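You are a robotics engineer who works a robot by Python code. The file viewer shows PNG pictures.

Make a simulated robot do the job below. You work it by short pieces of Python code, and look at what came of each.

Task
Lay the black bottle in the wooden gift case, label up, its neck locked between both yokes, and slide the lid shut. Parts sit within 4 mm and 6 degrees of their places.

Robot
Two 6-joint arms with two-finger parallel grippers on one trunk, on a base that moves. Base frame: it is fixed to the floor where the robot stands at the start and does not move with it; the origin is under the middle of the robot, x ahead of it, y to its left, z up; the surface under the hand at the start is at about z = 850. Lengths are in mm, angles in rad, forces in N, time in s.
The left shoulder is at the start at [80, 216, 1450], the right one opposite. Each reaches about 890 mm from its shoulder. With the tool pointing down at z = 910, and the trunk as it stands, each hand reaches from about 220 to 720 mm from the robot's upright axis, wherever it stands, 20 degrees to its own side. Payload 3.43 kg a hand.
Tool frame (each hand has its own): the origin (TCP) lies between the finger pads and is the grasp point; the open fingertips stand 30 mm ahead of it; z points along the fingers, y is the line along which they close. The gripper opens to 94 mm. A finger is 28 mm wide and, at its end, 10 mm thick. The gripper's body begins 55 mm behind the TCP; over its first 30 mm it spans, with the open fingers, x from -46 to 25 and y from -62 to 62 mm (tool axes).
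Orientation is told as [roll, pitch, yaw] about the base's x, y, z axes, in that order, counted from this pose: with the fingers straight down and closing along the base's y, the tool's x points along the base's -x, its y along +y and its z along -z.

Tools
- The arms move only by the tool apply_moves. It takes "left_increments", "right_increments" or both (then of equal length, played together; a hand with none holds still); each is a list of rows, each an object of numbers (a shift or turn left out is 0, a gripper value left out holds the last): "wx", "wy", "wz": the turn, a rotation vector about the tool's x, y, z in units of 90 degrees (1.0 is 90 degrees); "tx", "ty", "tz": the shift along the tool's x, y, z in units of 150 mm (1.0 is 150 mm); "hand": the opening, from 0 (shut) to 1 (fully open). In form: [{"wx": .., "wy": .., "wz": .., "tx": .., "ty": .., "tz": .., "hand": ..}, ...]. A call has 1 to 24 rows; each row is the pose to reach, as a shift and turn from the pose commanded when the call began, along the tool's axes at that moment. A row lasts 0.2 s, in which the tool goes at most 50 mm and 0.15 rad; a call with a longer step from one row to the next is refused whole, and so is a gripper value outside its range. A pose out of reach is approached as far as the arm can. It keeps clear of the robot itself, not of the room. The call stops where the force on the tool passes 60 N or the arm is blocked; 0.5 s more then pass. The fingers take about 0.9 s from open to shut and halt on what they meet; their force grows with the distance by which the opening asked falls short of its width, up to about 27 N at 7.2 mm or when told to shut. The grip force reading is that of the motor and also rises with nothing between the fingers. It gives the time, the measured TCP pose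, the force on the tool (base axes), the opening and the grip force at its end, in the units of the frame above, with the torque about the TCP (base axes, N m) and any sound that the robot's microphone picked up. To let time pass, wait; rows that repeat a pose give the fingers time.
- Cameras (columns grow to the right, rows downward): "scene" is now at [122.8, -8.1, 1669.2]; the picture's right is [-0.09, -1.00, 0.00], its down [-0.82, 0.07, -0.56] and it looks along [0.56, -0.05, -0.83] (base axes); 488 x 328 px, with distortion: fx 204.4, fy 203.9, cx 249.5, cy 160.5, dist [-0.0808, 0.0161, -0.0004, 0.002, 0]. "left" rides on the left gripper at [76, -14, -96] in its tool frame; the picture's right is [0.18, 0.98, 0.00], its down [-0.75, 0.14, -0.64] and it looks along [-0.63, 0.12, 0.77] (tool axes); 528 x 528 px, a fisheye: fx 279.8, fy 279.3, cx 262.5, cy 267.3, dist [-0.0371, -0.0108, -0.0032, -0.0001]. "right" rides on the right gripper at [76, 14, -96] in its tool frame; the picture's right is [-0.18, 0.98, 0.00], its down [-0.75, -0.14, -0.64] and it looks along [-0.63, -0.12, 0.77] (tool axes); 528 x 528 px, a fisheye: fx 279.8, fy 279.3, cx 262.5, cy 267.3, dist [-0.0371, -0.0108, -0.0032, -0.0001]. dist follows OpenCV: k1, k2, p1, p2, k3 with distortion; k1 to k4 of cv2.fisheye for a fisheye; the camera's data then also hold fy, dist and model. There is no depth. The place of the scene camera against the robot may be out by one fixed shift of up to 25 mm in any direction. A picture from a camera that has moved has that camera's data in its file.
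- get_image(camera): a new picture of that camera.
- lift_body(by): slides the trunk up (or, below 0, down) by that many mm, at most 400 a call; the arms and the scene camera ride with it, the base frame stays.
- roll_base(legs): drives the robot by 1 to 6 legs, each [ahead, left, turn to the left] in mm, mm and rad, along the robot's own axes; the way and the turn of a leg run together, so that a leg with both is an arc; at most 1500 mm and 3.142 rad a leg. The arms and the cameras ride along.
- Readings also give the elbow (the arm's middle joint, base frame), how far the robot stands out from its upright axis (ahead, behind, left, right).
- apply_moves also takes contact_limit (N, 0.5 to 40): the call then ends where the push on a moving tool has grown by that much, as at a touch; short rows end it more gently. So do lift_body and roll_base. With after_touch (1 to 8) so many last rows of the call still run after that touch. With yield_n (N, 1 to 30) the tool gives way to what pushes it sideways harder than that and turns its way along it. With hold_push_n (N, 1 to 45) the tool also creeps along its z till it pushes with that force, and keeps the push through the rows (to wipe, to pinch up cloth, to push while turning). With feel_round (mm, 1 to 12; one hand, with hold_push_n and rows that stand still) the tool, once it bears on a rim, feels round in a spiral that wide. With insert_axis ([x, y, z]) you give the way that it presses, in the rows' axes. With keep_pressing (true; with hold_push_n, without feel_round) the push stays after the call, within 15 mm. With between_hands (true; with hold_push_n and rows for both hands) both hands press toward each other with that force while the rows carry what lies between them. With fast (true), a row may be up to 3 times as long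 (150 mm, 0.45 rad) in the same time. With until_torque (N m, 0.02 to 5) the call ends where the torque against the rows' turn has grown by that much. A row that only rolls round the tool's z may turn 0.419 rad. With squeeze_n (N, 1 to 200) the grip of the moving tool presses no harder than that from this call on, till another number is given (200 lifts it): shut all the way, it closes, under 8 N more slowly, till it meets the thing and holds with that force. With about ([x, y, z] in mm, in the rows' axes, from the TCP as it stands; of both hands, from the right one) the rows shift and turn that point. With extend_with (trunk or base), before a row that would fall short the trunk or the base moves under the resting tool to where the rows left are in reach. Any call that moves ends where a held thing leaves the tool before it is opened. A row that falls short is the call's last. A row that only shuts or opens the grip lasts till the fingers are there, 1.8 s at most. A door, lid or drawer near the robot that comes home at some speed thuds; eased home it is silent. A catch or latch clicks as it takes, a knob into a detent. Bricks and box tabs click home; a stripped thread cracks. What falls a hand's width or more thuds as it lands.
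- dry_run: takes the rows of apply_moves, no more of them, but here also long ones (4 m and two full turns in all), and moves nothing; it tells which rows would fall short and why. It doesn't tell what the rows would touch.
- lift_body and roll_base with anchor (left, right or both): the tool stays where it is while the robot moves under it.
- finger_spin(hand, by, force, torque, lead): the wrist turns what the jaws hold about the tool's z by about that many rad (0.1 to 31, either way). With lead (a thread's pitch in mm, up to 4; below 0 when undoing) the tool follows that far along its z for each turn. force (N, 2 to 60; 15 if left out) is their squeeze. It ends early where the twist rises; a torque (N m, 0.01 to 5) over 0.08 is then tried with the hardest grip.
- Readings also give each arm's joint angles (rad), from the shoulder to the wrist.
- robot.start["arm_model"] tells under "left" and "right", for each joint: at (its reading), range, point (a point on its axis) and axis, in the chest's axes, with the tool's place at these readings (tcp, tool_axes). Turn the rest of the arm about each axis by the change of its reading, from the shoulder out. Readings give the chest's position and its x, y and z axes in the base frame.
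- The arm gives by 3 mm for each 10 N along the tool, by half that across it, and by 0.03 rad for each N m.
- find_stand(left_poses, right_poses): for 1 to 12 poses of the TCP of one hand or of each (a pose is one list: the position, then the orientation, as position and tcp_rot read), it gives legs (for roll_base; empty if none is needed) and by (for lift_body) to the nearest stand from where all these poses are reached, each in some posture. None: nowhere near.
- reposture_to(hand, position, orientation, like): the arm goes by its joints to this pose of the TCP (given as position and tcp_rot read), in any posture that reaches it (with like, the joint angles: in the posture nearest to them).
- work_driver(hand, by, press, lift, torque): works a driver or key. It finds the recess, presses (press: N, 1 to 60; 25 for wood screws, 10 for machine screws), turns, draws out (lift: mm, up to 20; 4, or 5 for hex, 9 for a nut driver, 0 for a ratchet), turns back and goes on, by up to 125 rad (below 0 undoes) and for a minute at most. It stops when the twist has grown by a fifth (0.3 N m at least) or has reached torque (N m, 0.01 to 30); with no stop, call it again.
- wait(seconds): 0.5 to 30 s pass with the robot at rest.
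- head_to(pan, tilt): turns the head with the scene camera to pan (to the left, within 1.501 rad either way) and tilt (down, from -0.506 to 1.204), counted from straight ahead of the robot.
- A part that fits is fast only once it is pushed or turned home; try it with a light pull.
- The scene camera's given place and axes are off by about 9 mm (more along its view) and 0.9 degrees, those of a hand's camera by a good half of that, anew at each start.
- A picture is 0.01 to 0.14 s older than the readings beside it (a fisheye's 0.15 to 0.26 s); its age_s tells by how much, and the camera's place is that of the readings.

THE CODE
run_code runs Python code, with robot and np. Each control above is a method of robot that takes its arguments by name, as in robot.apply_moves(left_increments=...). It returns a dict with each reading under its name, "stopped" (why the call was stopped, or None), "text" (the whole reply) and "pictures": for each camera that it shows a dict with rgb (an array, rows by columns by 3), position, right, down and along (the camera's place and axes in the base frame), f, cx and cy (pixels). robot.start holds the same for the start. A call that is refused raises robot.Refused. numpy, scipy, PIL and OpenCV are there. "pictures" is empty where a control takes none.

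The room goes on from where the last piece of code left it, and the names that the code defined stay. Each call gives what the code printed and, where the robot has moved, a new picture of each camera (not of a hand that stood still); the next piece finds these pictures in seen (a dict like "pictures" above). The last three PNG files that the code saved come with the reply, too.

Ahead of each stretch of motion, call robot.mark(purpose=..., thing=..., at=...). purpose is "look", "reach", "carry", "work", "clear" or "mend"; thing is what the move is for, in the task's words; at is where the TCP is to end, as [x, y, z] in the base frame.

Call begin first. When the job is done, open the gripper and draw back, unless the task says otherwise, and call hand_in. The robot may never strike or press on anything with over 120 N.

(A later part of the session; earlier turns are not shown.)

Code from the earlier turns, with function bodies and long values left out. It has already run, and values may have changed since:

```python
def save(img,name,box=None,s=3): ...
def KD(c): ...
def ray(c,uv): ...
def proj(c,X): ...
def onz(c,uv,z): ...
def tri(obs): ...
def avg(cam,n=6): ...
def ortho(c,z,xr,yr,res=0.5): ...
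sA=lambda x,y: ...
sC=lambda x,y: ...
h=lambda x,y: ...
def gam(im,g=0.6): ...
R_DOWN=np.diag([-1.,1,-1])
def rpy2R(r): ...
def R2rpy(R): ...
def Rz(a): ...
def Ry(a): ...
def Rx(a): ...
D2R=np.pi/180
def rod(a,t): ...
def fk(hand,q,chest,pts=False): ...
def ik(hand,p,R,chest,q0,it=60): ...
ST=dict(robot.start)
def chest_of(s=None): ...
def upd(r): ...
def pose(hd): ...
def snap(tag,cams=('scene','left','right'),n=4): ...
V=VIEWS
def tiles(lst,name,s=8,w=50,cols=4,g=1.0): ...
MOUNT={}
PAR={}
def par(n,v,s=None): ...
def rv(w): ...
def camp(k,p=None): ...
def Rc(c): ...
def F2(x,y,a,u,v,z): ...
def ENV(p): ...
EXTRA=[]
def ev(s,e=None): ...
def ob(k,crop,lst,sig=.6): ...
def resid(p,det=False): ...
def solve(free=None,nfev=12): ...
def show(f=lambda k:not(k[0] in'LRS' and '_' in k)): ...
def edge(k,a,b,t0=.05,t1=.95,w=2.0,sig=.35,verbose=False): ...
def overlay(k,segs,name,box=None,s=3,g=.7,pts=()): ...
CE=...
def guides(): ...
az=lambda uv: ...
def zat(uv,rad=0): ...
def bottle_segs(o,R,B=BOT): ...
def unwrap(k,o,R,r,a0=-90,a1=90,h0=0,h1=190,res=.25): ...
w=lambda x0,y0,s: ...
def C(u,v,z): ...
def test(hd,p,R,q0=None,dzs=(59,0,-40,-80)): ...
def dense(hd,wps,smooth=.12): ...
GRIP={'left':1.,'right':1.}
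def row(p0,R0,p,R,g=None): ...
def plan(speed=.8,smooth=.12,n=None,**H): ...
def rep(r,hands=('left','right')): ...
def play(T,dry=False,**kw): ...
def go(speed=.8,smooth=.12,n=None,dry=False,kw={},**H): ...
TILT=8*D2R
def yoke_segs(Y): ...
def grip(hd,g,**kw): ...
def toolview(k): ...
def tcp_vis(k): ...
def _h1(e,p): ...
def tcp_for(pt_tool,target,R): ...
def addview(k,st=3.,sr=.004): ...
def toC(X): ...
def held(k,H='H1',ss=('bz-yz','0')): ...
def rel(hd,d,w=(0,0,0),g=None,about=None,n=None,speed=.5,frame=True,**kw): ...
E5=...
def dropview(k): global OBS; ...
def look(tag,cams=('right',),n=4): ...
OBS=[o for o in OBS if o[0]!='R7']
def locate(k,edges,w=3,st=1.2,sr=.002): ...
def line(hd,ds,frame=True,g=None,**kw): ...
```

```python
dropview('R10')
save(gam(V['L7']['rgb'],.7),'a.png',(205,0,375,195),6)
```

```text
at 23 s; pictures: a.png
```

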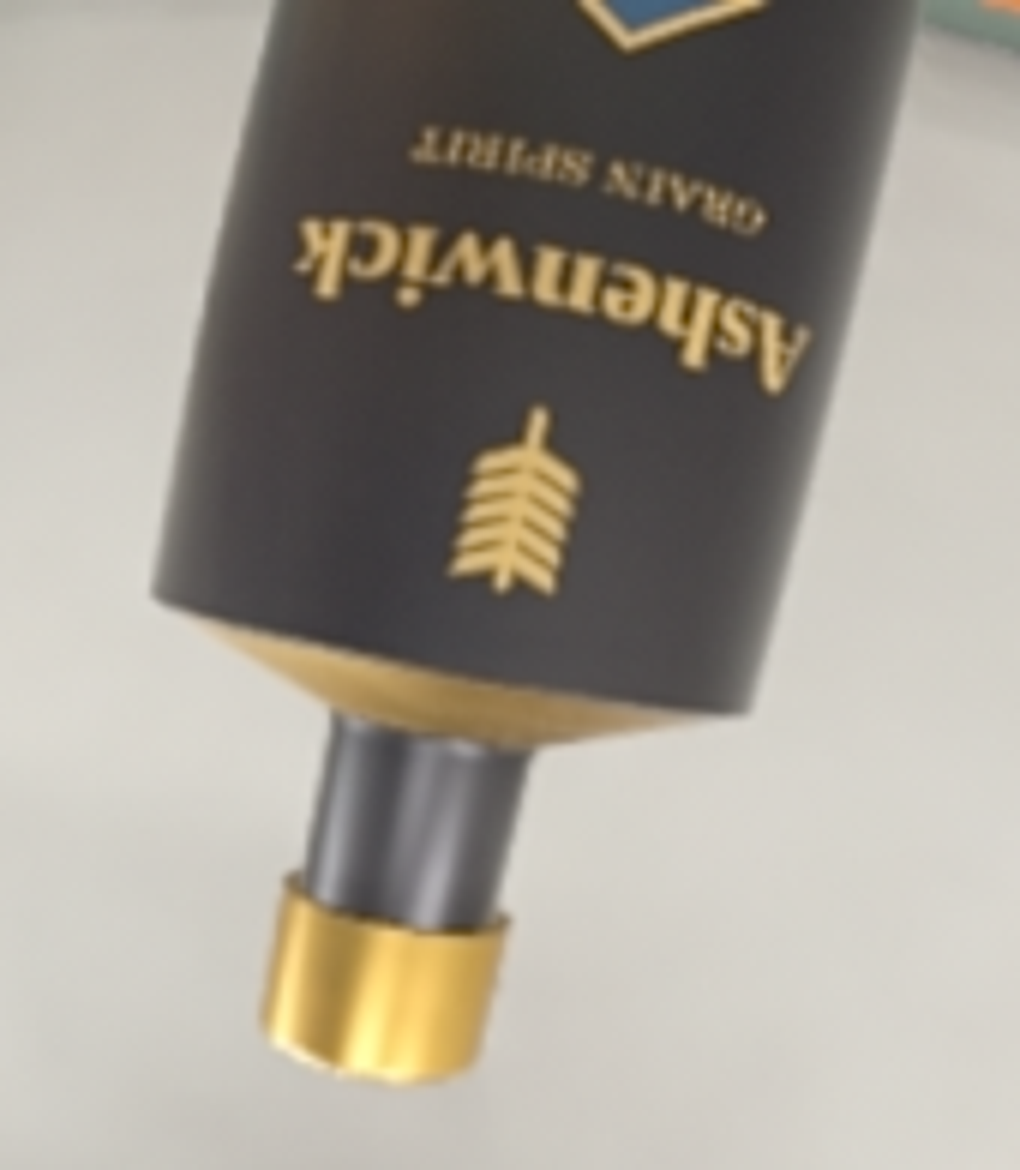

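```python
addview('L7',1.2,.002)
for n,v in dict(ox=797,oy=398,oR=38.5,ohb=183,ohs=195,ohn=222,oht=246,orn=13.5,orc=16,oh1=160,oh2=175,oh3=105,oh4=135,oh5=135).items(): par(n,v,10)
par('oa',np.radians(172),.3); par('oa4',.7,.3)
CP={k:camp(k)['position'] for k in V if k[0]!='t'}
def _o(e,p):
    o=np.array([p['ox'],p['oy'],p['bz']])
    e['O']=lambda a,r,hh:o+[r*np.cos(a),r*np.sin(a),hh]
    def SIL(k,s,r,hh):
        d=CP[k][:2]-o[:2]; a=np.arctan2(d[1],d[0])+(s*np.arccos(r/np.linalg.norm(d))); return e['O'](a,r,hh)
    e['SIL']=SIL
EXTRA.append(_o)
ob('L7',(205,0,6),[("SIL('L7',1,oR,ohb)",150,596),("SIL('L7',-1,oR,ohb)",752,716),("SIL('L7',1,orc,ohn)",282,880),("SIL('L7',-1,orc,ohn)",512,922),("SIL('L7',0,orc,ohn)",394,929),("SIL('L7',0,orc,oht)",366,1083),
 ('O(oa,oR,oh1)',542,410),('O(oa,oR,oh2)',501,590),('O(oa,oR,oh3)',628,52),('O(oa+oa4,oR,oh4)',302,217),('O(oa-oa4,oR,oh4)',812,328)],.8)
ob('L2',(380,200,5),[("SIL('L2',-1,oR,ohb)",733,796),("SIL('L2',1,oR,ohb)",378,1046),("SIL('L2',-1,orn,ohs)",652,942),("SIL('L2',1,orn,ohs)",522,1033),("SIL('L2',1,orc,ohn)",543,1167)],.8)
for k,uv in(('S0',sC(157,163)),('S1',w(110,110,6)(103,84)),('S2',w(100,125,9)(152,146))): OBS.append((k,'O(0,0,oht)',uv,.6))
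solve()
for s in(1,-1):
    edge('L7',f"SIL('L7',{s},oR,105)",f"SIL('L7',{s},oR,ohb)",verbose=True); edge('L7',f"SIL('L7',{s},orn,ohs+5)",f"SIL('L7',{s},orn,ohn-4)",verbose=True); edge('L7',f"SIL('L7',{s},orc,ohn+2)",f"SIL('L7',{s},orc,oht-3)",verbose=True)
edge('L2',"SIL('L2',-1,oR,5)","SIL('L2',-1,oR,ohb)",verbose=True)
solve(); show(lambda k:k[0]=='o' or k[:2] in('L7','L2','le') or k=='bz'); print(np.degrees(PAR['oa']))
print([(ex,np.round(d,1)) for kk,ex,d in resid(PAR,True) if 'SIL' in ex or ex.startswith('O(')])
def BP(): return dict(r=PAR['oR'],hb=PAR['ohb'],hs=PAR['ohs'],hn=PAR['ohn'],ht=PAR['oht'],rn=PAR['orn'],rc=PAR['orc'])
sg=bottle_segs(ev('O(0,0,0)'),Rz(PAR['oa']),BP())
overlay('L7',sg,'a.png',(205,0,375,195),5); overlay('L2',sg,'b.png',(380,200,528,460),4); overlay('S5',sg,'c.png',(100,125,170,195),10)
```

```text
cost 116.98494787231043 n 4193
L7 SIL('L7',1,oR,105) SIL('L7',1,oR,ohb) 80 / 80 0.19 0.11
L7 SIL('L7',1,orn,ohs+5) SIL('L7',1,orn,ohn-4) 18 / 18 -0.67 0.12
L7 SIL('L7',1,orc,ohn+2) SIL('L7',1,orc,oht-3) 11 / 17 -0.08 0.13
L7 SIL('L7',-1,oR,105) SIL('L7',-1,oR,ohb) 80 / 80 0.24 0.07
L7 SIL('L7',-1,orn,ohs+5) SIL('L7',-1,orn,ohn-4) 18 / 18 1.24 0.05
L7 SIL('L7',-1,orc,ohn+2) SIL('L7',-1,orc,oht-3) 16 / 16 0.58 0.1
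L2 SIL('L2',-1,oR,5) SIL('L2',-1,oR,ohb) 54 / 80 0.3 0.27
cost 120.11327439324512 n 4470
left_t0=-1.1(0.3)  left_r0=-0.0053(0.0023)  left_t1=-1.8(0.6)  left_r1=0.0019(0.0019)  left_t2=5.8(0.7)  left_r2=0.0092(0.0014)  L2_t0=2.5(0.8)  L2_r0=-0.0001(0.0022)  L2_t1=-1.2(0.8)  L2_r1=0.0015(0.0023)  L2_t2=-0.6(0.7)  L2_r2=-0.0024(0.0020)  bz=857.7(0.9)  L7_t0=0.2(1.0)  L7_r0=-0.0002(0.0016)  L7_t1=-0.5(1.0)  L7_r1=-0.0003(0.0019)  L7_t2=0.3(1.0)  L7_r2=-0.0002(0.0020)  ox=801.4(1.3)  oy=398.3(1.1)  oR=39.3(0.3)  ohb=186.2(1.1)  ohs=197.9(1.2)  ohn=224.4(1.1)  oht=246.5(1.3)  orn=13.3(0.1)  orc=15.6(0.2)  oh1=153.6(1.3)  oh2=175.6(1.2)  oh3=104.9(1.5)  oh4=133.1(1.3)  oh5=135.0(10.0)  oa=3.1(0.0)  oa4=0.8(0.0)
174.9798087229459
[("SIL('L2',-1,oR,ohb)", array([ 0.7, -0.2])), ("SIL('L2',1,oR,ohb)", array([-0.1,  0.1])), ("SIL('L2',-1,orn,ohs)", array([-1.2,  0.7])), ("SIL('L2',1,orn,ohs)", array([ 0.1, -0.4])), ("SIL('L2',1,orc,ohn)", array([-0. , -0.4])), ('O(0,0,oht)', array([-0.1, -0.3])), ('O(0,0,oht)', array([ 0.1, -0.1])), ('O(0,0,oht)', array([-0.3,  0. ])), ("SIL('L7',1,oR,ohb)", array([0. , 0.1])), ("SIL('L7',-1,oR,ohb)", array([-0.4, -0.3])), ("SIL('L7',1,orc,ohn)", array([ 0.4, -0. ])), ("SIL('L7',-1,orc,ohn)", array([-0.3,  0.3])), ("SIL('L7',0,orc,ohn)", array([-0.3, -0.1])), ("SIL('L7',0,orc,oht)", array([-0.9, -0.3])), ('O(oa,oR,oh1)', array([0.1, 0.1])), ('O(oa,oR,oh2)', array([0.2, 0. ])), ('O(oa,oR,oh3)', array([-0.2, -0. ])), ('O(oa+oa4,oR,oh4)', array([-0.1, -0.1])), ('O(oa-oa4,oR,oh4)', array([-0.3,  0.1])), ("SIL('L7',1,oR,105)-SIL('L7',1,oR,ohb)", array([0. , 0.1])), ("SIL('L7',1,orn,ohs+5)-SIL('L7',1,orn,ohn-4)", array([0. , 0.1])), ("SIL('L7',1,orc,ohn+2)-SIL('L7',1,orc,oht-3)", array([-0. ,  0.1])), ("SIL('L7',-1,oR,105)-SIL('L7',-1,oR,ohb)", array([-0.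 ,  0.1])), ("SIL('L7',-1,orn,ohs+5)-SIL('L7',-1,orn,ohn-4)", array([0.1, 0. ])), ("SIL('L7',-1,orc,ohn+2)-SIL('L7',-1,orc,oht-3)", array([0. , 0.1])), ("SIL('L2',-1,oR,5)-SIL('L2',-1,oR,ohb)", array([0. , 0.2]))]
at 23 s; pictures: a.png, b.png, c.png
```

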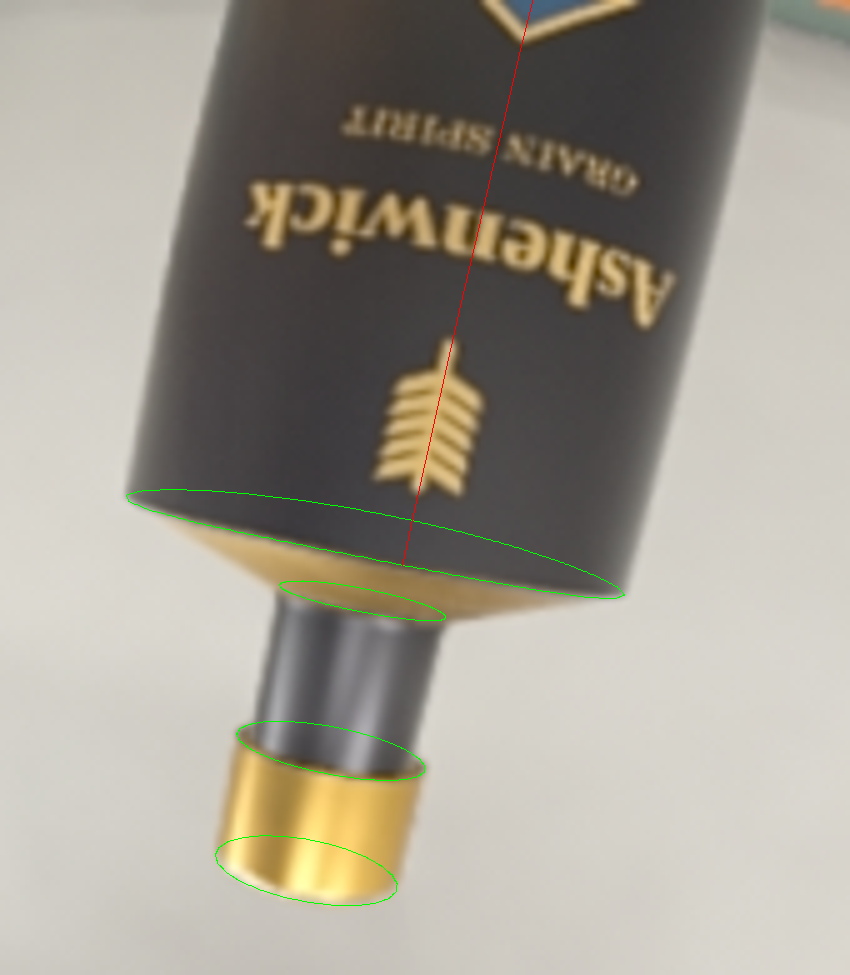

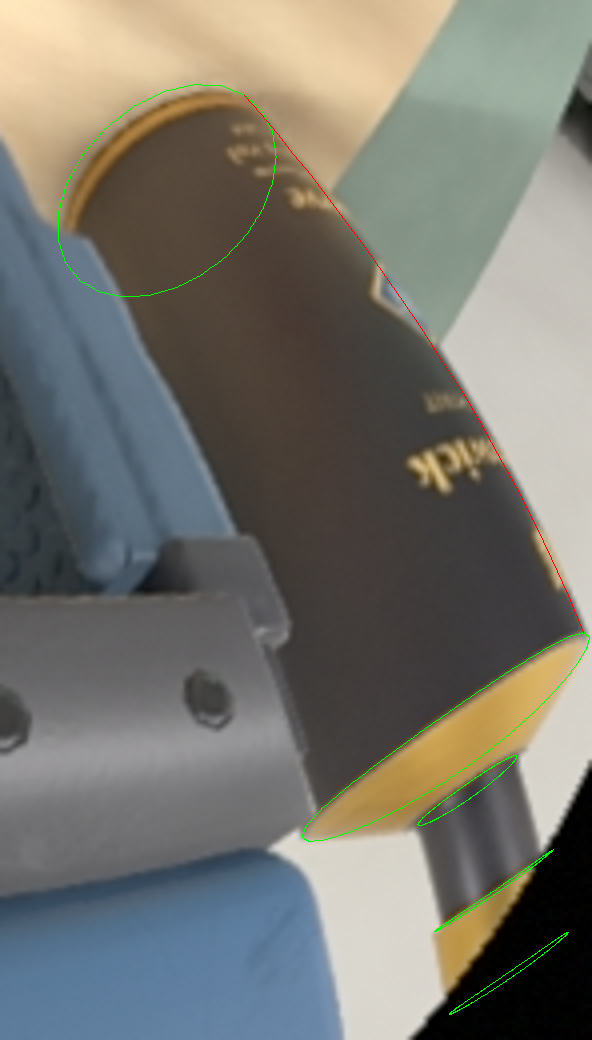

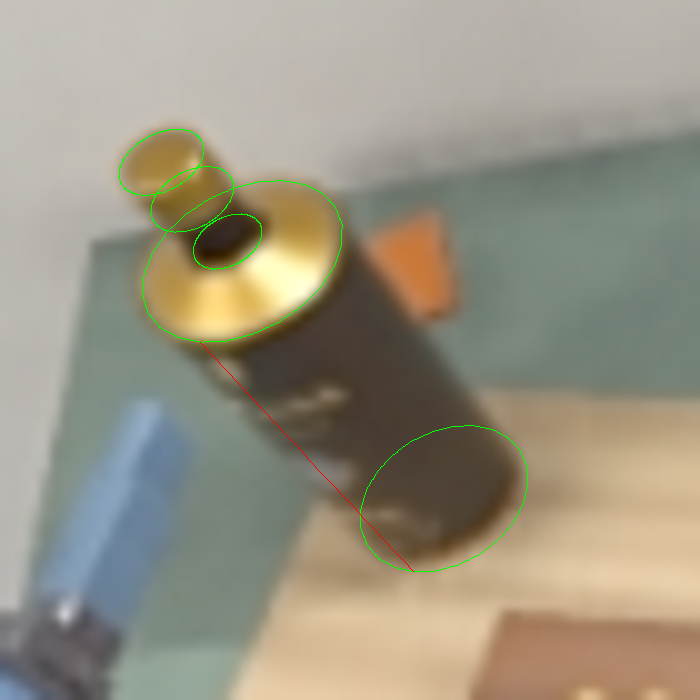

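```python
def vcam(hd,p,R,base):
    m=camp(hd); v=dict(V[base]); pos,Rm=MOUNT[hd]; v.update(position=p+R@pos,R=R@Rm); V['virt']=v; return 'virt'
def bpose(th,vf,z=None,u=0):
    # th: elevation of the axis; vf: v of the foot's lower edge
    a=np.array([0,-np.cos(th),np.sin(th)]); n=np.array([0,np.sin(th),np.cos(th)]); F=Rz(PAR['ca'])
    o=C(u,vf,z if z is not None else PAR['bz'])+F@n*PAR['oR']; R=F@np.c_[n,np.cross(a,n),a]; return o,R
ca=PAR['ca']
pk=C(-5,-310,1025); Rk=Rz(ca+55*D2R)@Ry(-22*D2R)@R_DOWN
test('right',pk,Rk,dzs=(0,-40)); test('right',pk-[0,0,45],Rk,dzs=(-45,0))
sg=list(CE.values())+bottle_segs(*bpose(np.pi/2,47,965),BP())+bottle_segs(*bpose(.26,105),BP())
overlay(vcam('right',pk,Rk,'R3'),sg,'a.png',None,2); del V['virt']
```

```text
right [ 695. -549. 1025.] ['0:11/0.05', '-40:33/0.16'] [ 0.82  0.38  0.    1.58  0.41 -2.01 -1.73]
right [ 695. -549.  980.] ['-45:11/0.05', '0:0/0.00'] [ 0.82  0.36  0.    1.48  0.39 -1.94 -1.78]
at 23 s; pictures: a.png
```

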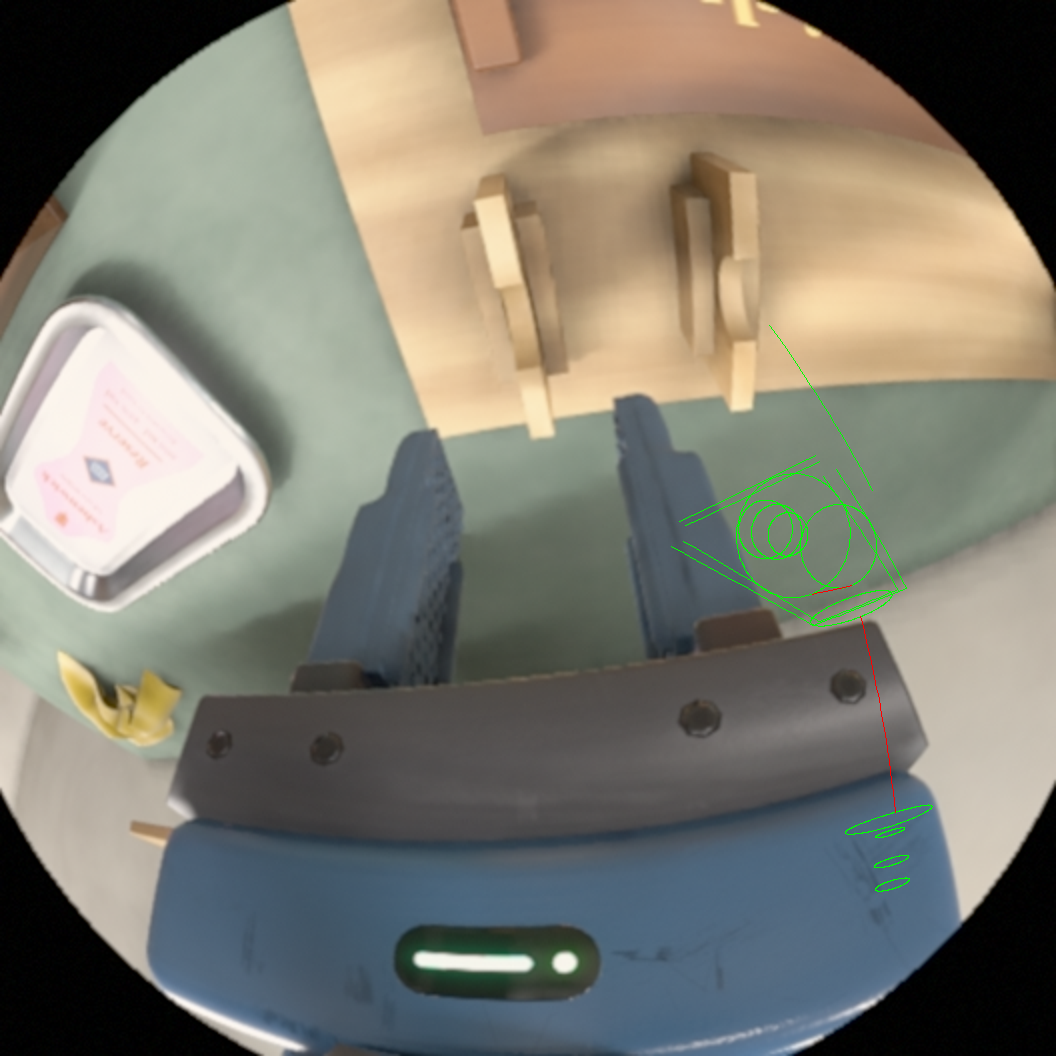

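```python
pk=C(-10,-300,1010); Rk=Rz(ca+42*D2R)@Ry(-42*D2R)@R_DOWN
test('right',pk,Rk,dzs=(0,-40)); test('right',pk-[0,0,45],Rk,dzs=(-45,0))
overlay(vcam('right',pk,Rk,'R4'),sg,'a.png',None,2); del V['virt']
print('bag',onz(camp('S5'),(375,170),850),'cloth',onz(camp('S5'),(328,145),850))
RB=Rz(PAR['oa']-np.pi)@Ry(-np.pi/2)@R_DOWN
gL=ev('O(0,0,234)')-13*RB[:,2]; print(gL,pose('left')[0],tcp_vis('L7')[0])
```

```text
right [ 688. -541. 1010.] ['0:0/0.00', '-40:1/0.00'] [ 0.96  0.3   0.    1.53  0.77 -1.93 -1.57]
right [ 688. -541.  965.] ['-45:0/0.00', '0:0/0.00'] [ 0.96  0.29  0.    1.4   0.74 -1.83 -1.67]
bag [ 821.758 -688.215  850.   ] cloth [ 972.438 -492.183  850.   ]
[ 788.414  399.412 1091.74 ] [ 666.3  403.6 1096. ] [ 667.612  403.184 1095.072]
at 23 s; pictures: a.png
```

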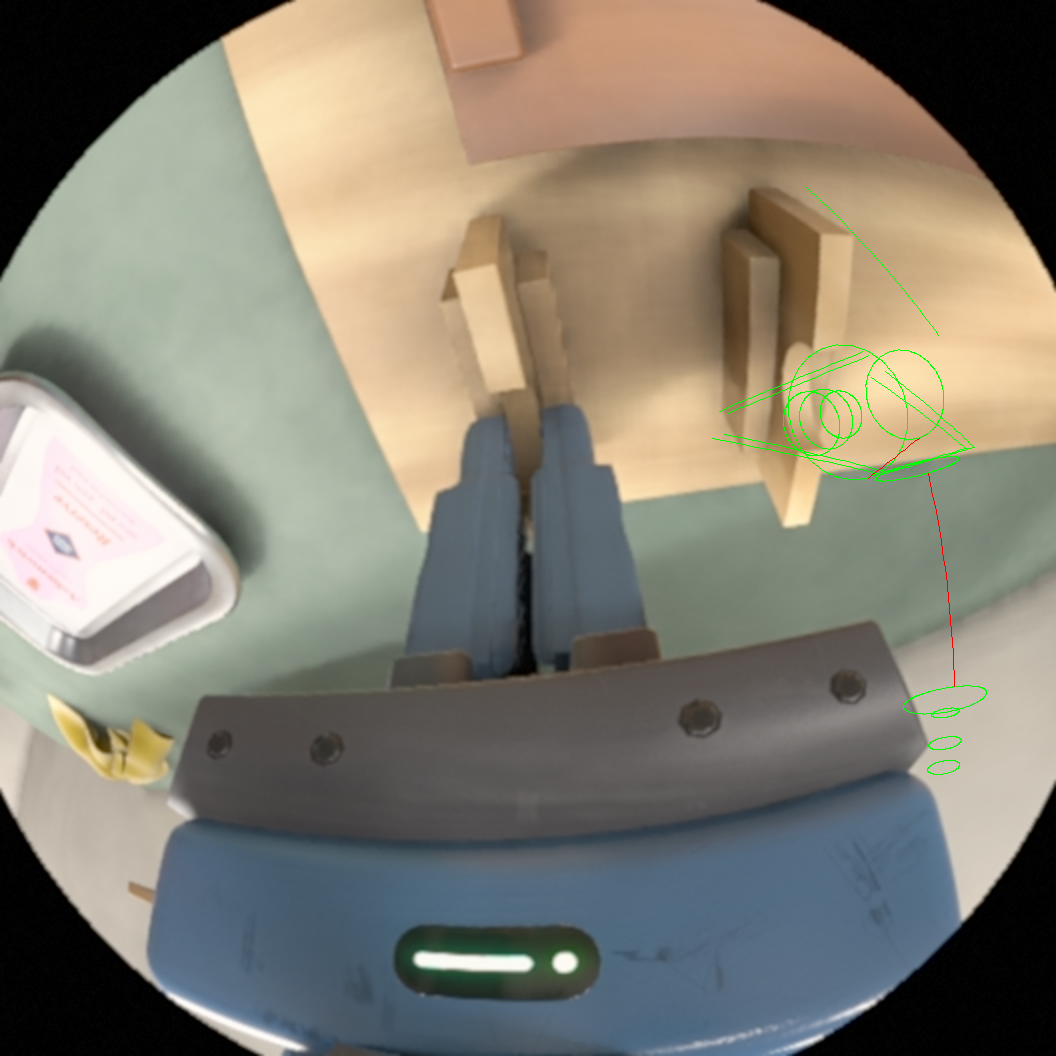

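```python
pk=C(-10,-300,1028); Rk=Rz(ca+42*D2R)@Ry(-45*D2R)@R_DOWN
robot.mark(purpose='clear',thing='lower yoke',at=[float(x) for x in pk])
r=grip('right',.25)
p0,R0_=pose('right')
T=plan(right=[(p0+[0,0,90],R0_),(pk,Rk)],smooth=.06)
print([a[0] for a in T['right'][:5]])
r=play(T)
robot.mark(purpose='reach',thing='black bottle',at=[float(x) for x in gL])
off=pose('left')[0]-tcp_vis('L7')[0]; print(off)
r=go(left=[(gL+off,RB,.55)],speed=.55)
look(11,('left','right','scene'))
overlay('L11',bottle_segs(ev('O(0,0,0)'),Rz(PAR['oa']),BP()),'a.png',(100,0,450,350),3)
overlay('R11',list(CE.values()),'b.png',(300,100,528,300),5)
save(gam(V['S11']['rgb'],.7),'c.png',(240,165,345,235),10)
```

```text
t 24.0 stopped: None | chest z 1449.0
  right [662.5, -322.2, 912.4] [-0.006, -0.143, 0.212] F [-0.8, 0.2, -0.7] T [-0.01, 0.01, -0.03] gap 23.4 gf 0.1
  >> left_mean force: [0.15, 0.36, 0.1]
  >> right_mean force: [0.26, -1.22, 0.4]
  >> right joints allow a turn about the tool's z of: [3.142, -2.618]
[array([ 662.5 , -322.2 ,  926.87]), array([ 662.5  , -322.201,  955.808]), array([ 662.659, -323.545,  990.156]), array([ 664.577, -339.793, 1004.249]), array([ 667.452, -364.152, 1007.318])]
t 27.1 stopped: None | chest z 1449.0
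  right [689.0, -543.8, 1027.7] [-0.001, -0.793, 0.946] F [0.0, 0.3, 0.0] T [-0.02, 0.03, 0.0] gap 23.4 gf 0.0
  >> right joints allow a turn about the tool's z of: [4.538, -1.396]
  err right [ 0.724 -3.222 -0.3  ] [ 0.006 -0.005  0.   ]
[-1.212  0.616  0.728]
t 28.9 stopped: None | chest z 1449.0
  left [788.1, 402.3, 1091.3] [0.798, -1.571, -0.885] F [-0.1, 0.6, 0.5] T [0.02, 0.02, 0.02] gap 51.5 gf 0.1
  >> left joints allow a turn about the tool's z of: [1.571, -4.363]
  err left [ 0.898  2.272 -1.168] [-0.    -0.     0.001]
at 29 s; pictures: scene, right, left, a.png, b.png, c.png
```

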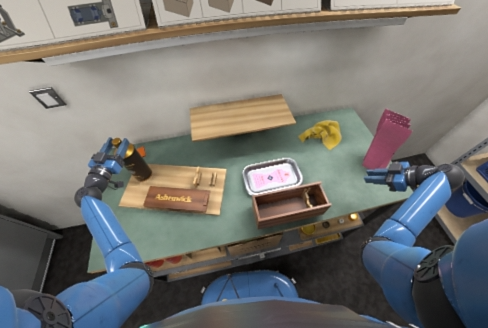

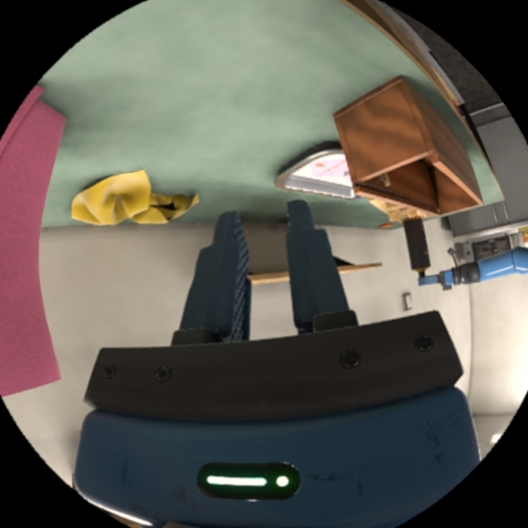

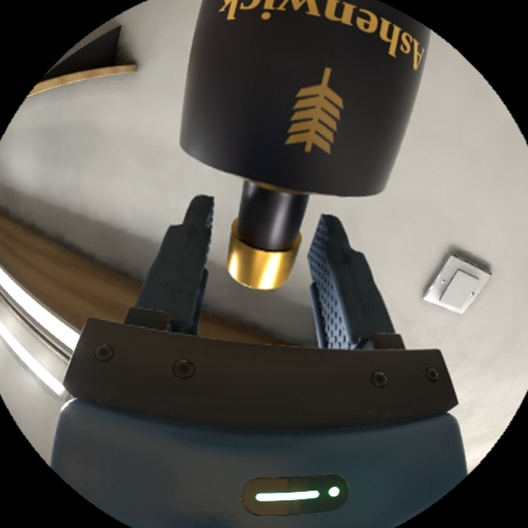

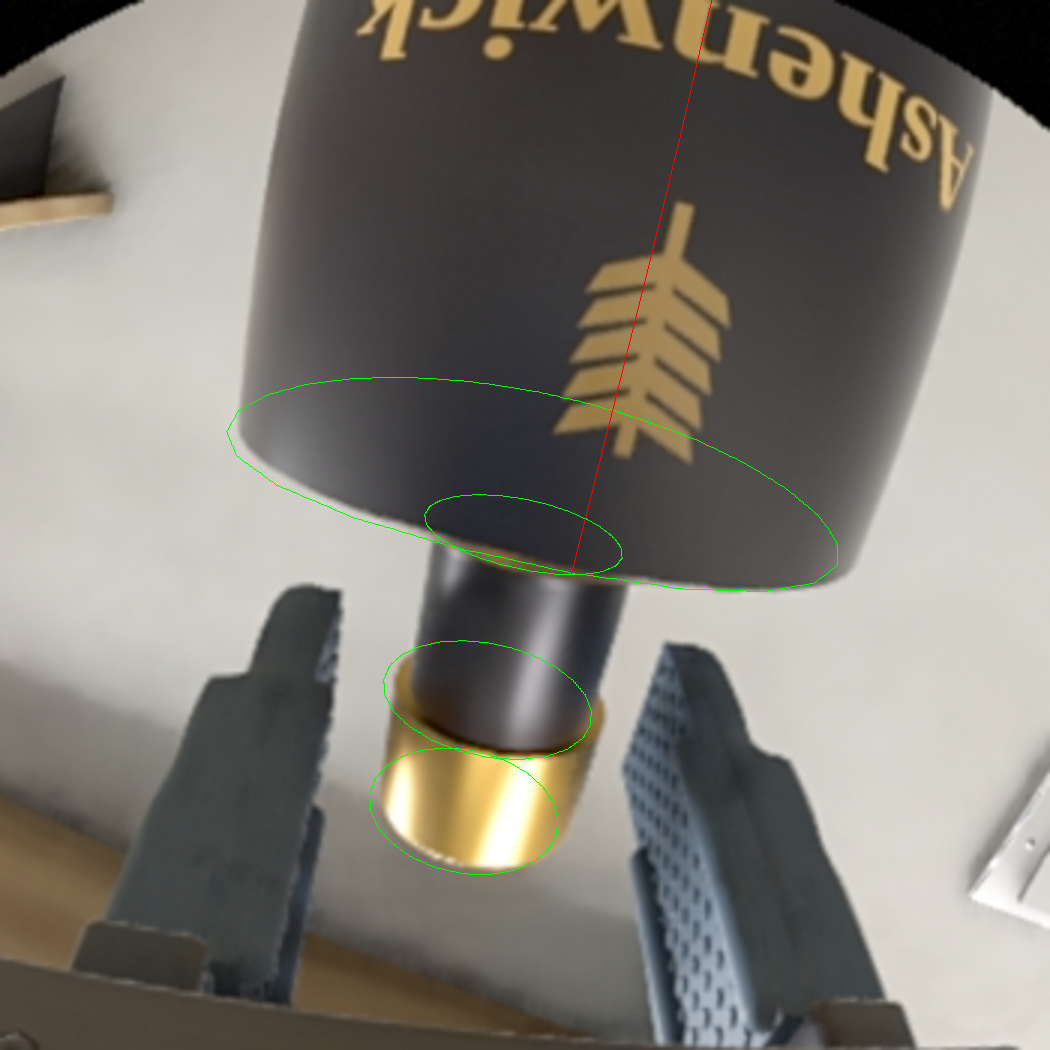

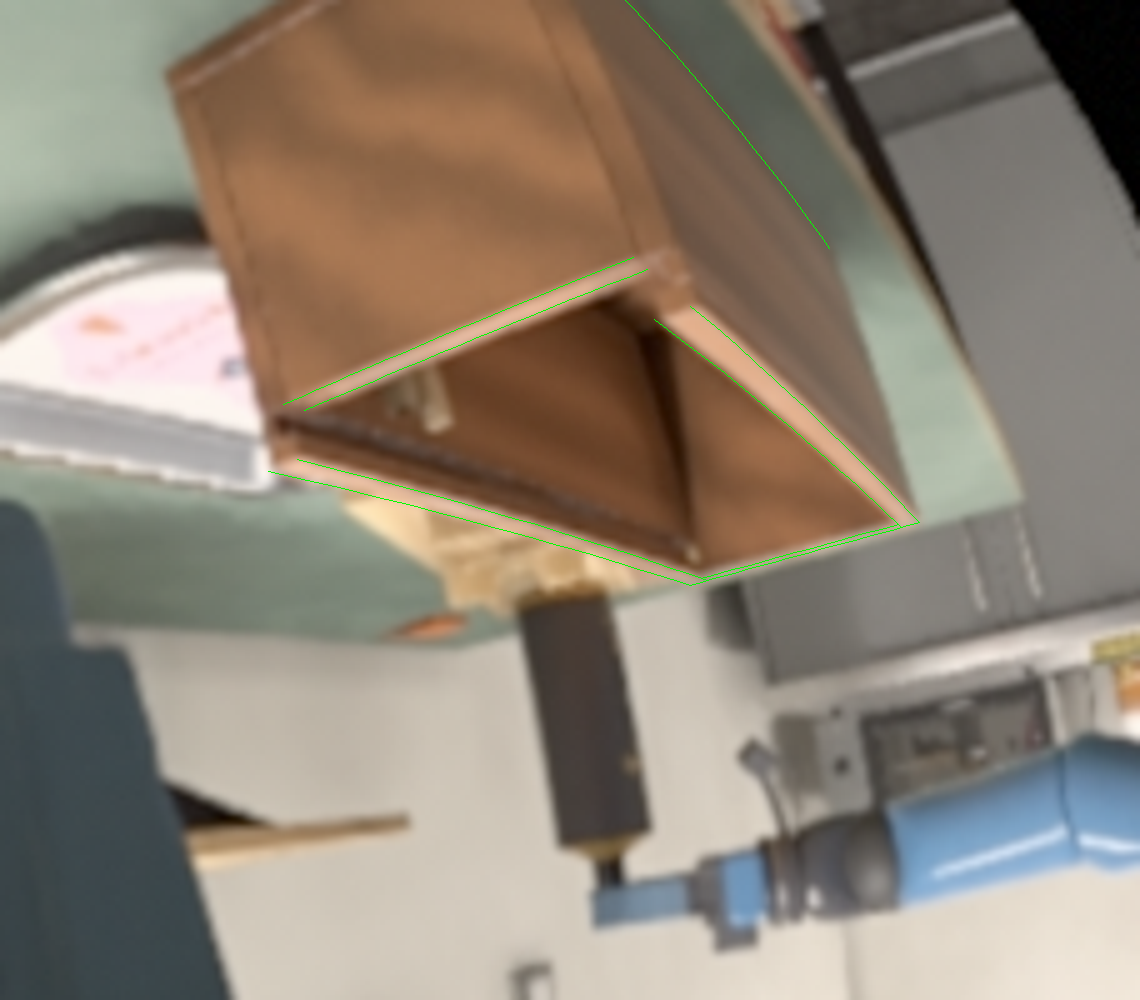

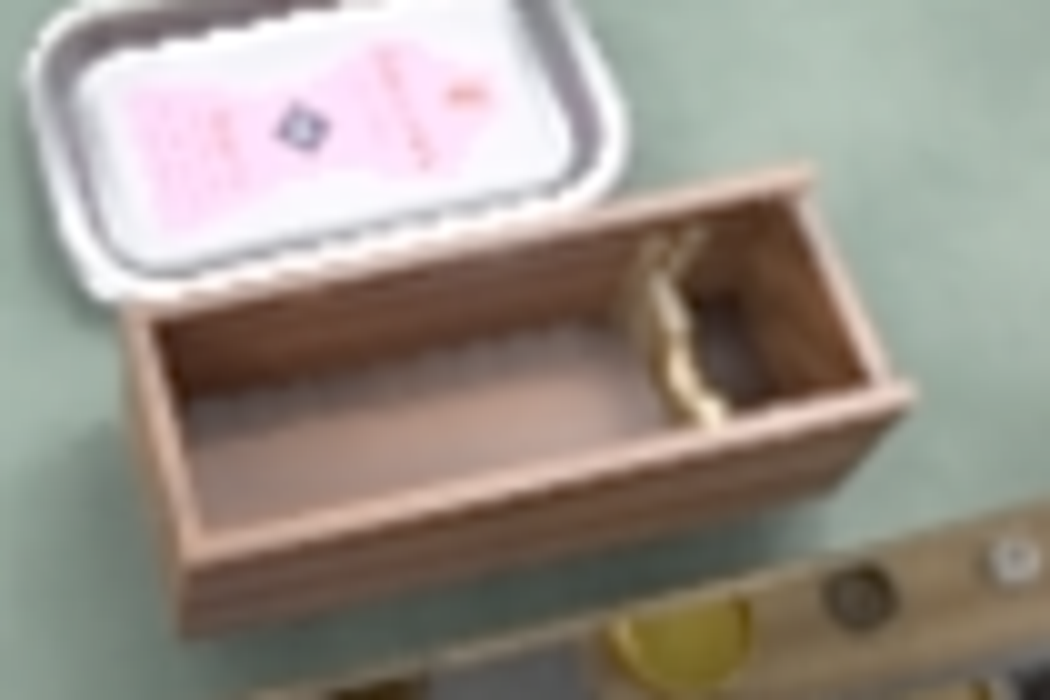

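```python
addview('L11',1.2,.002); CP['L11']=camp('L11')['position']
ob('L11',(100,0,3),[("SIL('L11',0,orc,ohn)",507,757),("SIL('L11',0,orc,oht)",476,869),('O(oa,oR,oh1)',686,203),('O(oa,oR,oh2)',622,457)],.8)
solve(lambda n:n.startswith('L11_'))
for s in(1,-1):
    edge('L11',f"SIL('L11',{s},oR,135)",f"SIL('L11',{s},oR,ohb-4)",w=3,verbose=True); edge('L11',f"SIL('L11',{s},orn,ohs+8)",f"SIL('L11',{s},orn,ohn-6)",w=3,verbose=True); edge('L11',f"SIL('L11',{s},orc,ohn+2)",f"SIL('L11',{s},orc,oht-3)",w=3,verbose=True)
locate('R11',[('no',.03,.95),('ni',.1,.95),('fi',.05,.95),('ro',.1,.9),('ri',.1,.85),('nb',.05,.95),('li',.1,.9),(('C(-cW,-cL,tz)','C(cW,-cL,tz)'),.1,.9),(('C(cW,-cL,tz)','C(cW,-cL,cz)'),.05,.8)])
solve(); show(lambda k:k[0] in 'oce' or k[:3] in('L7_','L11','lef','R11') or k in('bz','tz')); print(np.degrees(PAR['oa']))
p,R=tcp_vis('L11'); print('cap in tool',R.T@(ev('O(0,0,234)')-p),R.T@Rz(PAR['oa']))
```

```text
cost 114.14279758127846 n 4478
L11 SIL('L11',1,oR,135) SIL('L11',1,oR,ohb-4) 80 / 80 1.11 0.15
L11 SIL('L11',1,orn,ohs+8) SIL('L11',1,orn,ohn-6) 23 / 23 0.67 0.21
L11 SIL('L11',1,orc,ohn+2) SIL('L11',1,orc,oht-3) 21 / 27 0.55 0.15
L11 SIL('L11',-1,oR,135) SIL('L11',-1,oR,ohb-4) 80 / 80 -1.23 0.22
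L11 SIL('L11',-1,orn,ohs+8) SIL('L11',-1,orn,ohn-6) 23 / 23 -0.28 0.11
L11 SIL('L11',-1,orc,ohn+2) SIL('L11',-1,orc,oht-3) 24 / 26 0.32 0.31
cost 205.84277838606732 n 5216
cost 205.8831301098415 n 5233
R11_t0=1.1(0.6)  R11_r0=-0.0027(0.0012)  R11_t1=-2.0(0.5)  R11_r1=0.0030(0.0015)  R11_t2=1.3(0.5)  R11_r2=0.0009(0.0014)
[[-0.51, 0.19], [-0.09, 0.1], [-0.54, 0.15], [0.46, 0.23], [-0.5, 0.26], [0.77, 0.68], [-0.6, 1.09], [-0.21, 0.18], [0.21, 0.13]]
cost 186.7171649486597 n 5233
left_t0=-1.2(0.3)  left_r0=-0.0059(0.0021)  left_t1=-2.1(0.5)  left_r1=0.0021(0.0017)  left_t2=6.1(0.6)  left_r2=0.0092(0.0012)  cx=634.5(0.7)  cy=-244.9(0.5)  cW=50.5(0.1)  cL=138.2(0.3)  ct=7.6(0.1)  cz=953.0(0.7)  ez=940.8(0.7)  cwi=42.6(0.1)  bz=857.5(0.9)  tz=849.2(0.9)  ca=0.2112(0.0015)  L7_t0=-0.1(0.9)  L7_r0=-0.0003(0.0015)  L7_t1=-0.6(0.8)  L7_r1=0.0001(0.0019)  L7_t2=-0.1(0.8)  L7_r2=0.0001(0.0019)  ox=801.4(1.0)  oy=398.3(0.8)  oR=39.4(0.3)  ohb=186.1(1.0)  ohs=197.8(1.2)  ohn=224.3(1.0)  oht=245.6(1.1)  orn=13.4(0.1)  orc=15.6(0.1)  oh1=153.6(1.1)  oh2=175.6(1.0)  oh3=104.8(1.4)  oh4=133.0(1.2)  oh5=135.0(10.0)  oa=3.1(0.0)  oa4=0.8(0.0)  L11_t0=0.7(0.8)  L11_r0=0.0002(0.0014)  L11_t1=-1.6(0.8)  L11_r1=-0.0009(0.0019)  L11_t2=0.5(0.8)  L11_r2=-0.0004(0.0019)  R11_t0=0.9(0.8)  R11_r0=-0.0024(0.0014)  R11_t1=-0.6(1.0)  R11_r1=0.0022(0.0016)  R11_t2=1.0(0.7)  R11_r2=0.0012(0.0015)
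175.2975027383358
cap in tool [-1.294 -0.431 13.33 ] [[ 0.     0.    -1.   ]
 [-0.009 -1.    -0.   ]
 [-1.     0.009 -0.   ]]
at 29 s; pictures: none, as the robot has not moved
```

```python
r=grip('left',0)
robot.mark(purpose='carry',thing='black bottle',at=[float(x) for x in C(0,-107,910)])
p0,R0_=pose('left')
r=go(left=[(p0+[0,0,45],R0_)],speed=.4)
look(12,('left','right')); print(ST['left_mean force'],ST['left_torque'],ST['left_position'],ST['left_finger_gap'])
p,R=tcp_vis('L11'); BO=R.T@(ev('O(0,0,0)')-p); BR=R.T@Rz(PAR['oa'])
overlay(toolview('L12'),bottle_segs(BO,BR,BP()),'a.png',(100,0,450,350),3)
```

```text
t 30.9 stopped: None | chest z 1449.0
  left [788.3, 402.3, 1091.2] [-0.029, -1.566, -0.06] F [-0.2, 0.9, 0.4] T [-0.01, 0.04, 0.02] gap 31.5 gf 26.4
  >> left_mean force: [-0.11, -0.2, -0.05]
  >> right_mean force: [0.16, 0.0, -0.04]
  >> left joints allow a turn about the tool's z of: [1.571, -4.363]
t 32.7 stopped: None | chest z 1449.8
  left [788.4, 400.7, 1136.7] [-0.269, -1.57, 0.181] F [0.4, 0.5, -5.9] T [0.03, 0.12, 0.02] gap 31.5 gf 26.9
  >> left joints allow a turn about the tool's z of: [1.745, -4.189]
  err left [ 0.1 -1.6  0.5] [-0.    -0.004  0.001]
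[-0.06, -0.18, -6.07] [0.0, 0.12, 0.0] [788.3, 400.4, 1136.7] 31.5
at 33 s; pictures: scene, left, a.png
```

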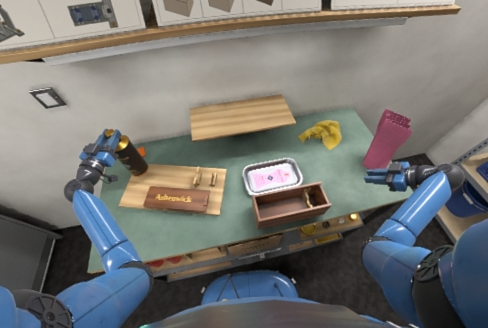

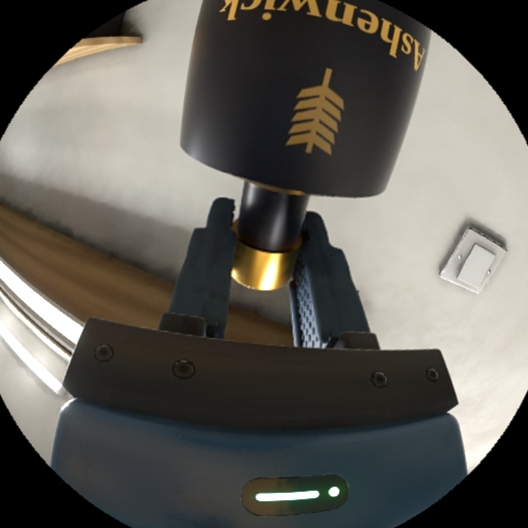

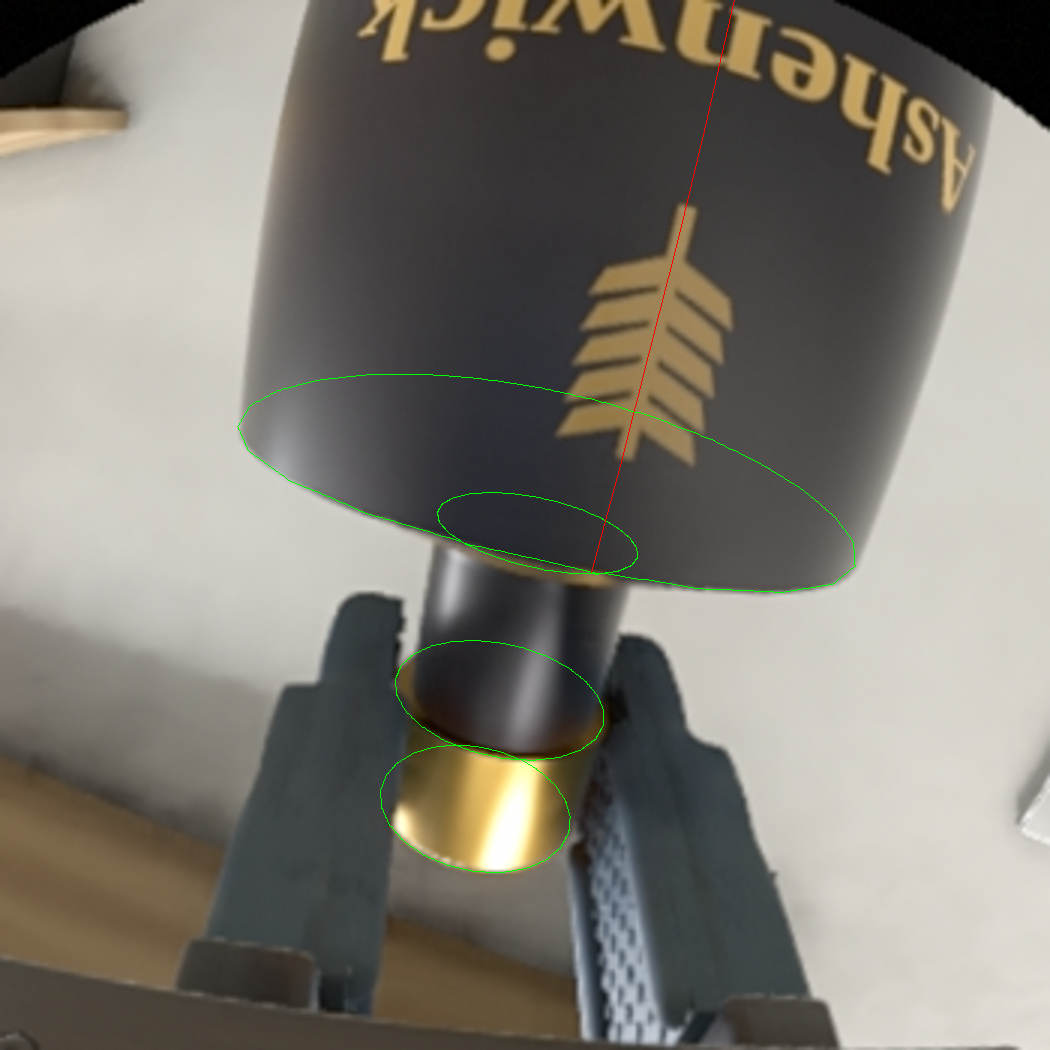

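```python
ca=PAR['ca']; FZ=PAR['tz']+8.; print(BO,BR,FZ)
def tool_for(o,Rb):
    R=Rb@BR.T; return o-R@BO,R
def vf_of(th):
    d=np.degrees(th); full=126.3-2*PAR['oR']*np.sin(th); v0=126.3-2*PAR['oR']
    s=np.clip((52-d)/(52-21),0,1); s=s*s*(3-2*s); return v0+(full-v0)*s
hov=tool_for(*bpose(np.pi/2,vf_of(np.pi/2),PAR['cz']+14)); print(hov[0])
q=ST['left_joint angles']
q=test('left',*hov,q,dzs=(0,))
for d in(90,75,60,50,40,35,30,25,20,17,14,10,5,0):
    th=d*D2R; o,Rb=bpose(th,vf_of(th),FZ); p,R=tool_for(o,Rb)
    print(d,round(vf_of(th),1),'tip corner',toC(p+R@[-14,0,30]),'cap',toC(o+Rb@[-15.6,0,246]),'sh',toC(o+Rb@[-15.5,0,187]),'sh low',toC(o+Rb@[-39.4,0,186]))
    q=test('left',p,R,q,dzs=(0,-45))
p0,R0_=pose('left')
T=plan(left=[([745,270,hov[0][2]],Rz(-.3)@R0_),hov],speed=.62,smooth=.2)
play(T,dry=True)
ths=np.radians([90,70,50,35,20,10,0])
print(robot.dry_run(left_increments=[row(p0,R0_,*hov)]+[row(p0,R0_,*(lambda a:(a[0]+[0,0,45],a[1]))(tool_for(*bpose(t,vf_of(t),FZ)))) for t in ths])['text'])
```

```text
[232.706  -0.316  13.407] [[ 0.     0.    -1.   ]
 [-0.009 -1.    -0.   ]
 [-1.     0.009 -0.   ]] 857.1575984098992
[ 614.063 -146.726 1199.708]
left [ 614. -147. 1200.] ['0:0/0.00'] [-0.33 -0.08  0.    2.13  1.35 -1.18 -1.05]
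90 47.6 tip corner [   0.287   70.253 1103.858] cap [  -0.      71.331 1103.158] sh [   0.      71.431 1044.158] sh low [   0.      47.531 1043.158]
left [ 614. -147. 1090.] ['0:0/0.00', '-45:0/0.00'] [-0.33 -0.14  0.    1.84  1.51 -1.13 -1.43]
75 47.6 tip corner [   0.287    5.629 1101.325] cap [   0.       6.851 1100.927] sh [  -0.      22.218 1043.964] sh low [   0.      -0.609 1036.812]
left [ 627. -207. 1096.] ['0:0/0.00', '-45:0/0.00'] [-0.52 -0.02  0.    1.9   1.08 -1.09 -1.05]
60 47.6 tip corner [   0.287  -56.137 1082.152] cap [   0.     -54.854 1082.085] sh [   0.     -25.267 1031.039] sh low [  -0.     -45.465 1018.223]
left [ 640. -267. 1085.] ['0:0/0.00', '-45:0/0.00'] [-0.68  0.15  0.    1.83  0.71 -1.19 -0.76]
50 47.8 tip corner [   0.287  -93.412 1060.727] cap [   0.     -92.136 1060.883] sh [   0.     -54.135 1015.751] sh low [ -0.    -71.801 999.622]
left [ 648. -305. 1069.] ['0:0/0.00', '-45:0/0.00'] [-0.77  0.28  0.    1.7   0.53 -1.27 -0.65]
40 56.9 tip corner [   0.287 -117.455 1033.116] cap [  -0.    -116.226 1033.492] sh [ -0.    -70.965 995.644] sh low [  0.    -85.562 976.693]
left [ 653. -330. 1047.] ['0:0/0.00', '-45:0/0.00'] [-0.84  0.39  0.    1.54  0.39 -1.34 -0.58]
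35 66.8 tip corner [   0.287 -122.291 1017.247] cap [   0.    -121.099 1017.728] sh [ -0.    -72.712 983.969] sh low [  0.    -85.601 963.818]
left [ 655. -336. 1034.] ['0:0/0.00', '-45:0/0.00'] [-0.86  0.43  0.    1.46  0.34 -1.38 -0.56]
30 78.9 tip corner [   0.287 -123.4   1000.159] cap [   0.    -122.255 1000.743] sh [  0.    -71.11  971.329] sh low [  0.    -82.194 950.131]
left [ 655. -339. 1019.] ['0:0/0.00', '-45:0/0.00'] [-0.88  0.48  0.    1.38  0.28 -1.41 -0.55]
25 90.9 tip corner [   0.287 -123.048  981.983] cap [  -0.    -121.958  982.664] sh [ -0.    -68.444 957.82 ] sh low [ -0.    -77.638 935.737]
left [ 656. -340. 1003.] ['0:0/0.00', '-45:0/0.00'] [-0.9   0.52  0.    1.28  0.23 -1.43 -0.54]
20 99.4 tip corner [   0.287 -124.692  962.857] cap [   0.    -123.665  963.63 ] sh [ -0.    -68.189 943.545] sh low [ -0.    -75.424 920.745]
left [ 656. -344.  986.] ['0:0/0.00', '-45:0/0.00'] [-0.92  0.57  0.    1.16  0.18 -1.43 -0.53]
17 103.3 tip corner [   0.287 -126.007  950.986] cap [   0.    -125.022  951.812] sh [  0.    -68.571 934.658] sh low [  0.    -74.603 911.509]
left [ 657. -346.  976.] ['0:0/0.00', '-45:0/0.00'] [-0.93  0.61  0.    1.07  0.15 -1.43 -0.52]
14 107.3 tip corner [   0.287 -126.631  938.858] cap [   0.    -125.691  939.734] sh [  0.    -68.419 925.557] sh low [  0.    -73.231 902.125]
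left [ 657. -348.  965.] ['0:0/0.00', '-45:0/0.00'] [-0.94  0.65  0.    0.97  0.13 -1.41 -0.51]
10 112.6 tip corner [   0.287 -126.385  922.344] cap [   0.    -125.508  923.283] sh [ -0.    -67.387 913.137] sh low [ -0.    -70.552 889.426]
left [ 658. -350.  949.] ['0:0/0.00', '-45:0/0.00'] [-0.95  0.72  0.    0.82  0.09 -1.38 -0.5 ]
5 119.4 tip corner [   0.287 -124.346  901.264] cap [  -0.    -123.555  902.277] sh [ -0.    -64.771 897.234] sh low [  0.    -65.857 873.338]
left [ 658. -350.  930.] ['0:0/0.00', '-45:0/0.00'] [-0.97  0.84  0.    0.53  0.05 -1.29 -0.49]
0 126.3 tip corner [   0.287 -120.4    879.849] cap [  -0.    -119.7    880.927] sh [ -0.    -60.7   881.027] sh low [ -0.    -59.7   857.127]
left [ 657. -349.  910.] ['0:16/0.01', '-45:0/0.00'] [-0.98  1.01  0.    0.13  0.01 -1.14 -0.47]
every row is in reach
left hand would fall short: row 8 (row 8: the arm would meet the robot's body; short by 18.0 mm and 0.07 rad; no clear posture reaches the last pose from here; it does with the base 0.0 mm ahead and -100.0 to the left; it does with the tool turned by [-0.506, -0.105, 0.0] rad about the base axes; with extend_with the robot looks for a place from which the rows are in reach)
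at 33 s; pictures: scene
```

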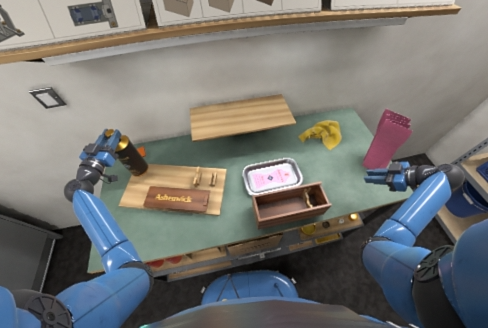

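```python
pr,Rr=pose('right')
RLt=Rz(PAR['la'])@Ry(-TILT)@R_DOWN; RCt=Rz(ca)@Ry(-TILT)@R_DOWN
for sh in([-3,-60,0],[-3,-80,0]):
    sh=np.array(sh,float)
    print(sh,robot.dry_run(left_increments=[row(p0,R0_,hov[0]-sh,hov[1])]+[row(p0,R0_,*(lambda a:(a[0]-sh,a[1]))(tool_for(*bpose(t,vf_of(t),FZ-4)))) for t in ths]+[row(p0,R0_,*(lambda a:(a[0]-sh+[0,0,85],a[1]))(tool_for(*bpose(0,vf_of(0),FZ))))])['text'])
    for Rg in(RLt,Rz(PAR['la'])@R_DOWN):
        print(robot.dry_run(right_increments=[row(pr,Rr,C(13,-83,1018)-sh,RCt),row(pr,Rr,ev('LD(0,hv,lz+100)')-sh,Rg),row(pr,Rr,ev('LD(0,hv,lz+30)')-sh,Rg)])['text'])
```

```text
[ -3. -60.   0.] every row is in reach
every row is in reach
every row is in reach
[ -3. -80.   0.] every row is in reach
every row is in reach
every row is in reach
at 33 s; pictures: scene
```

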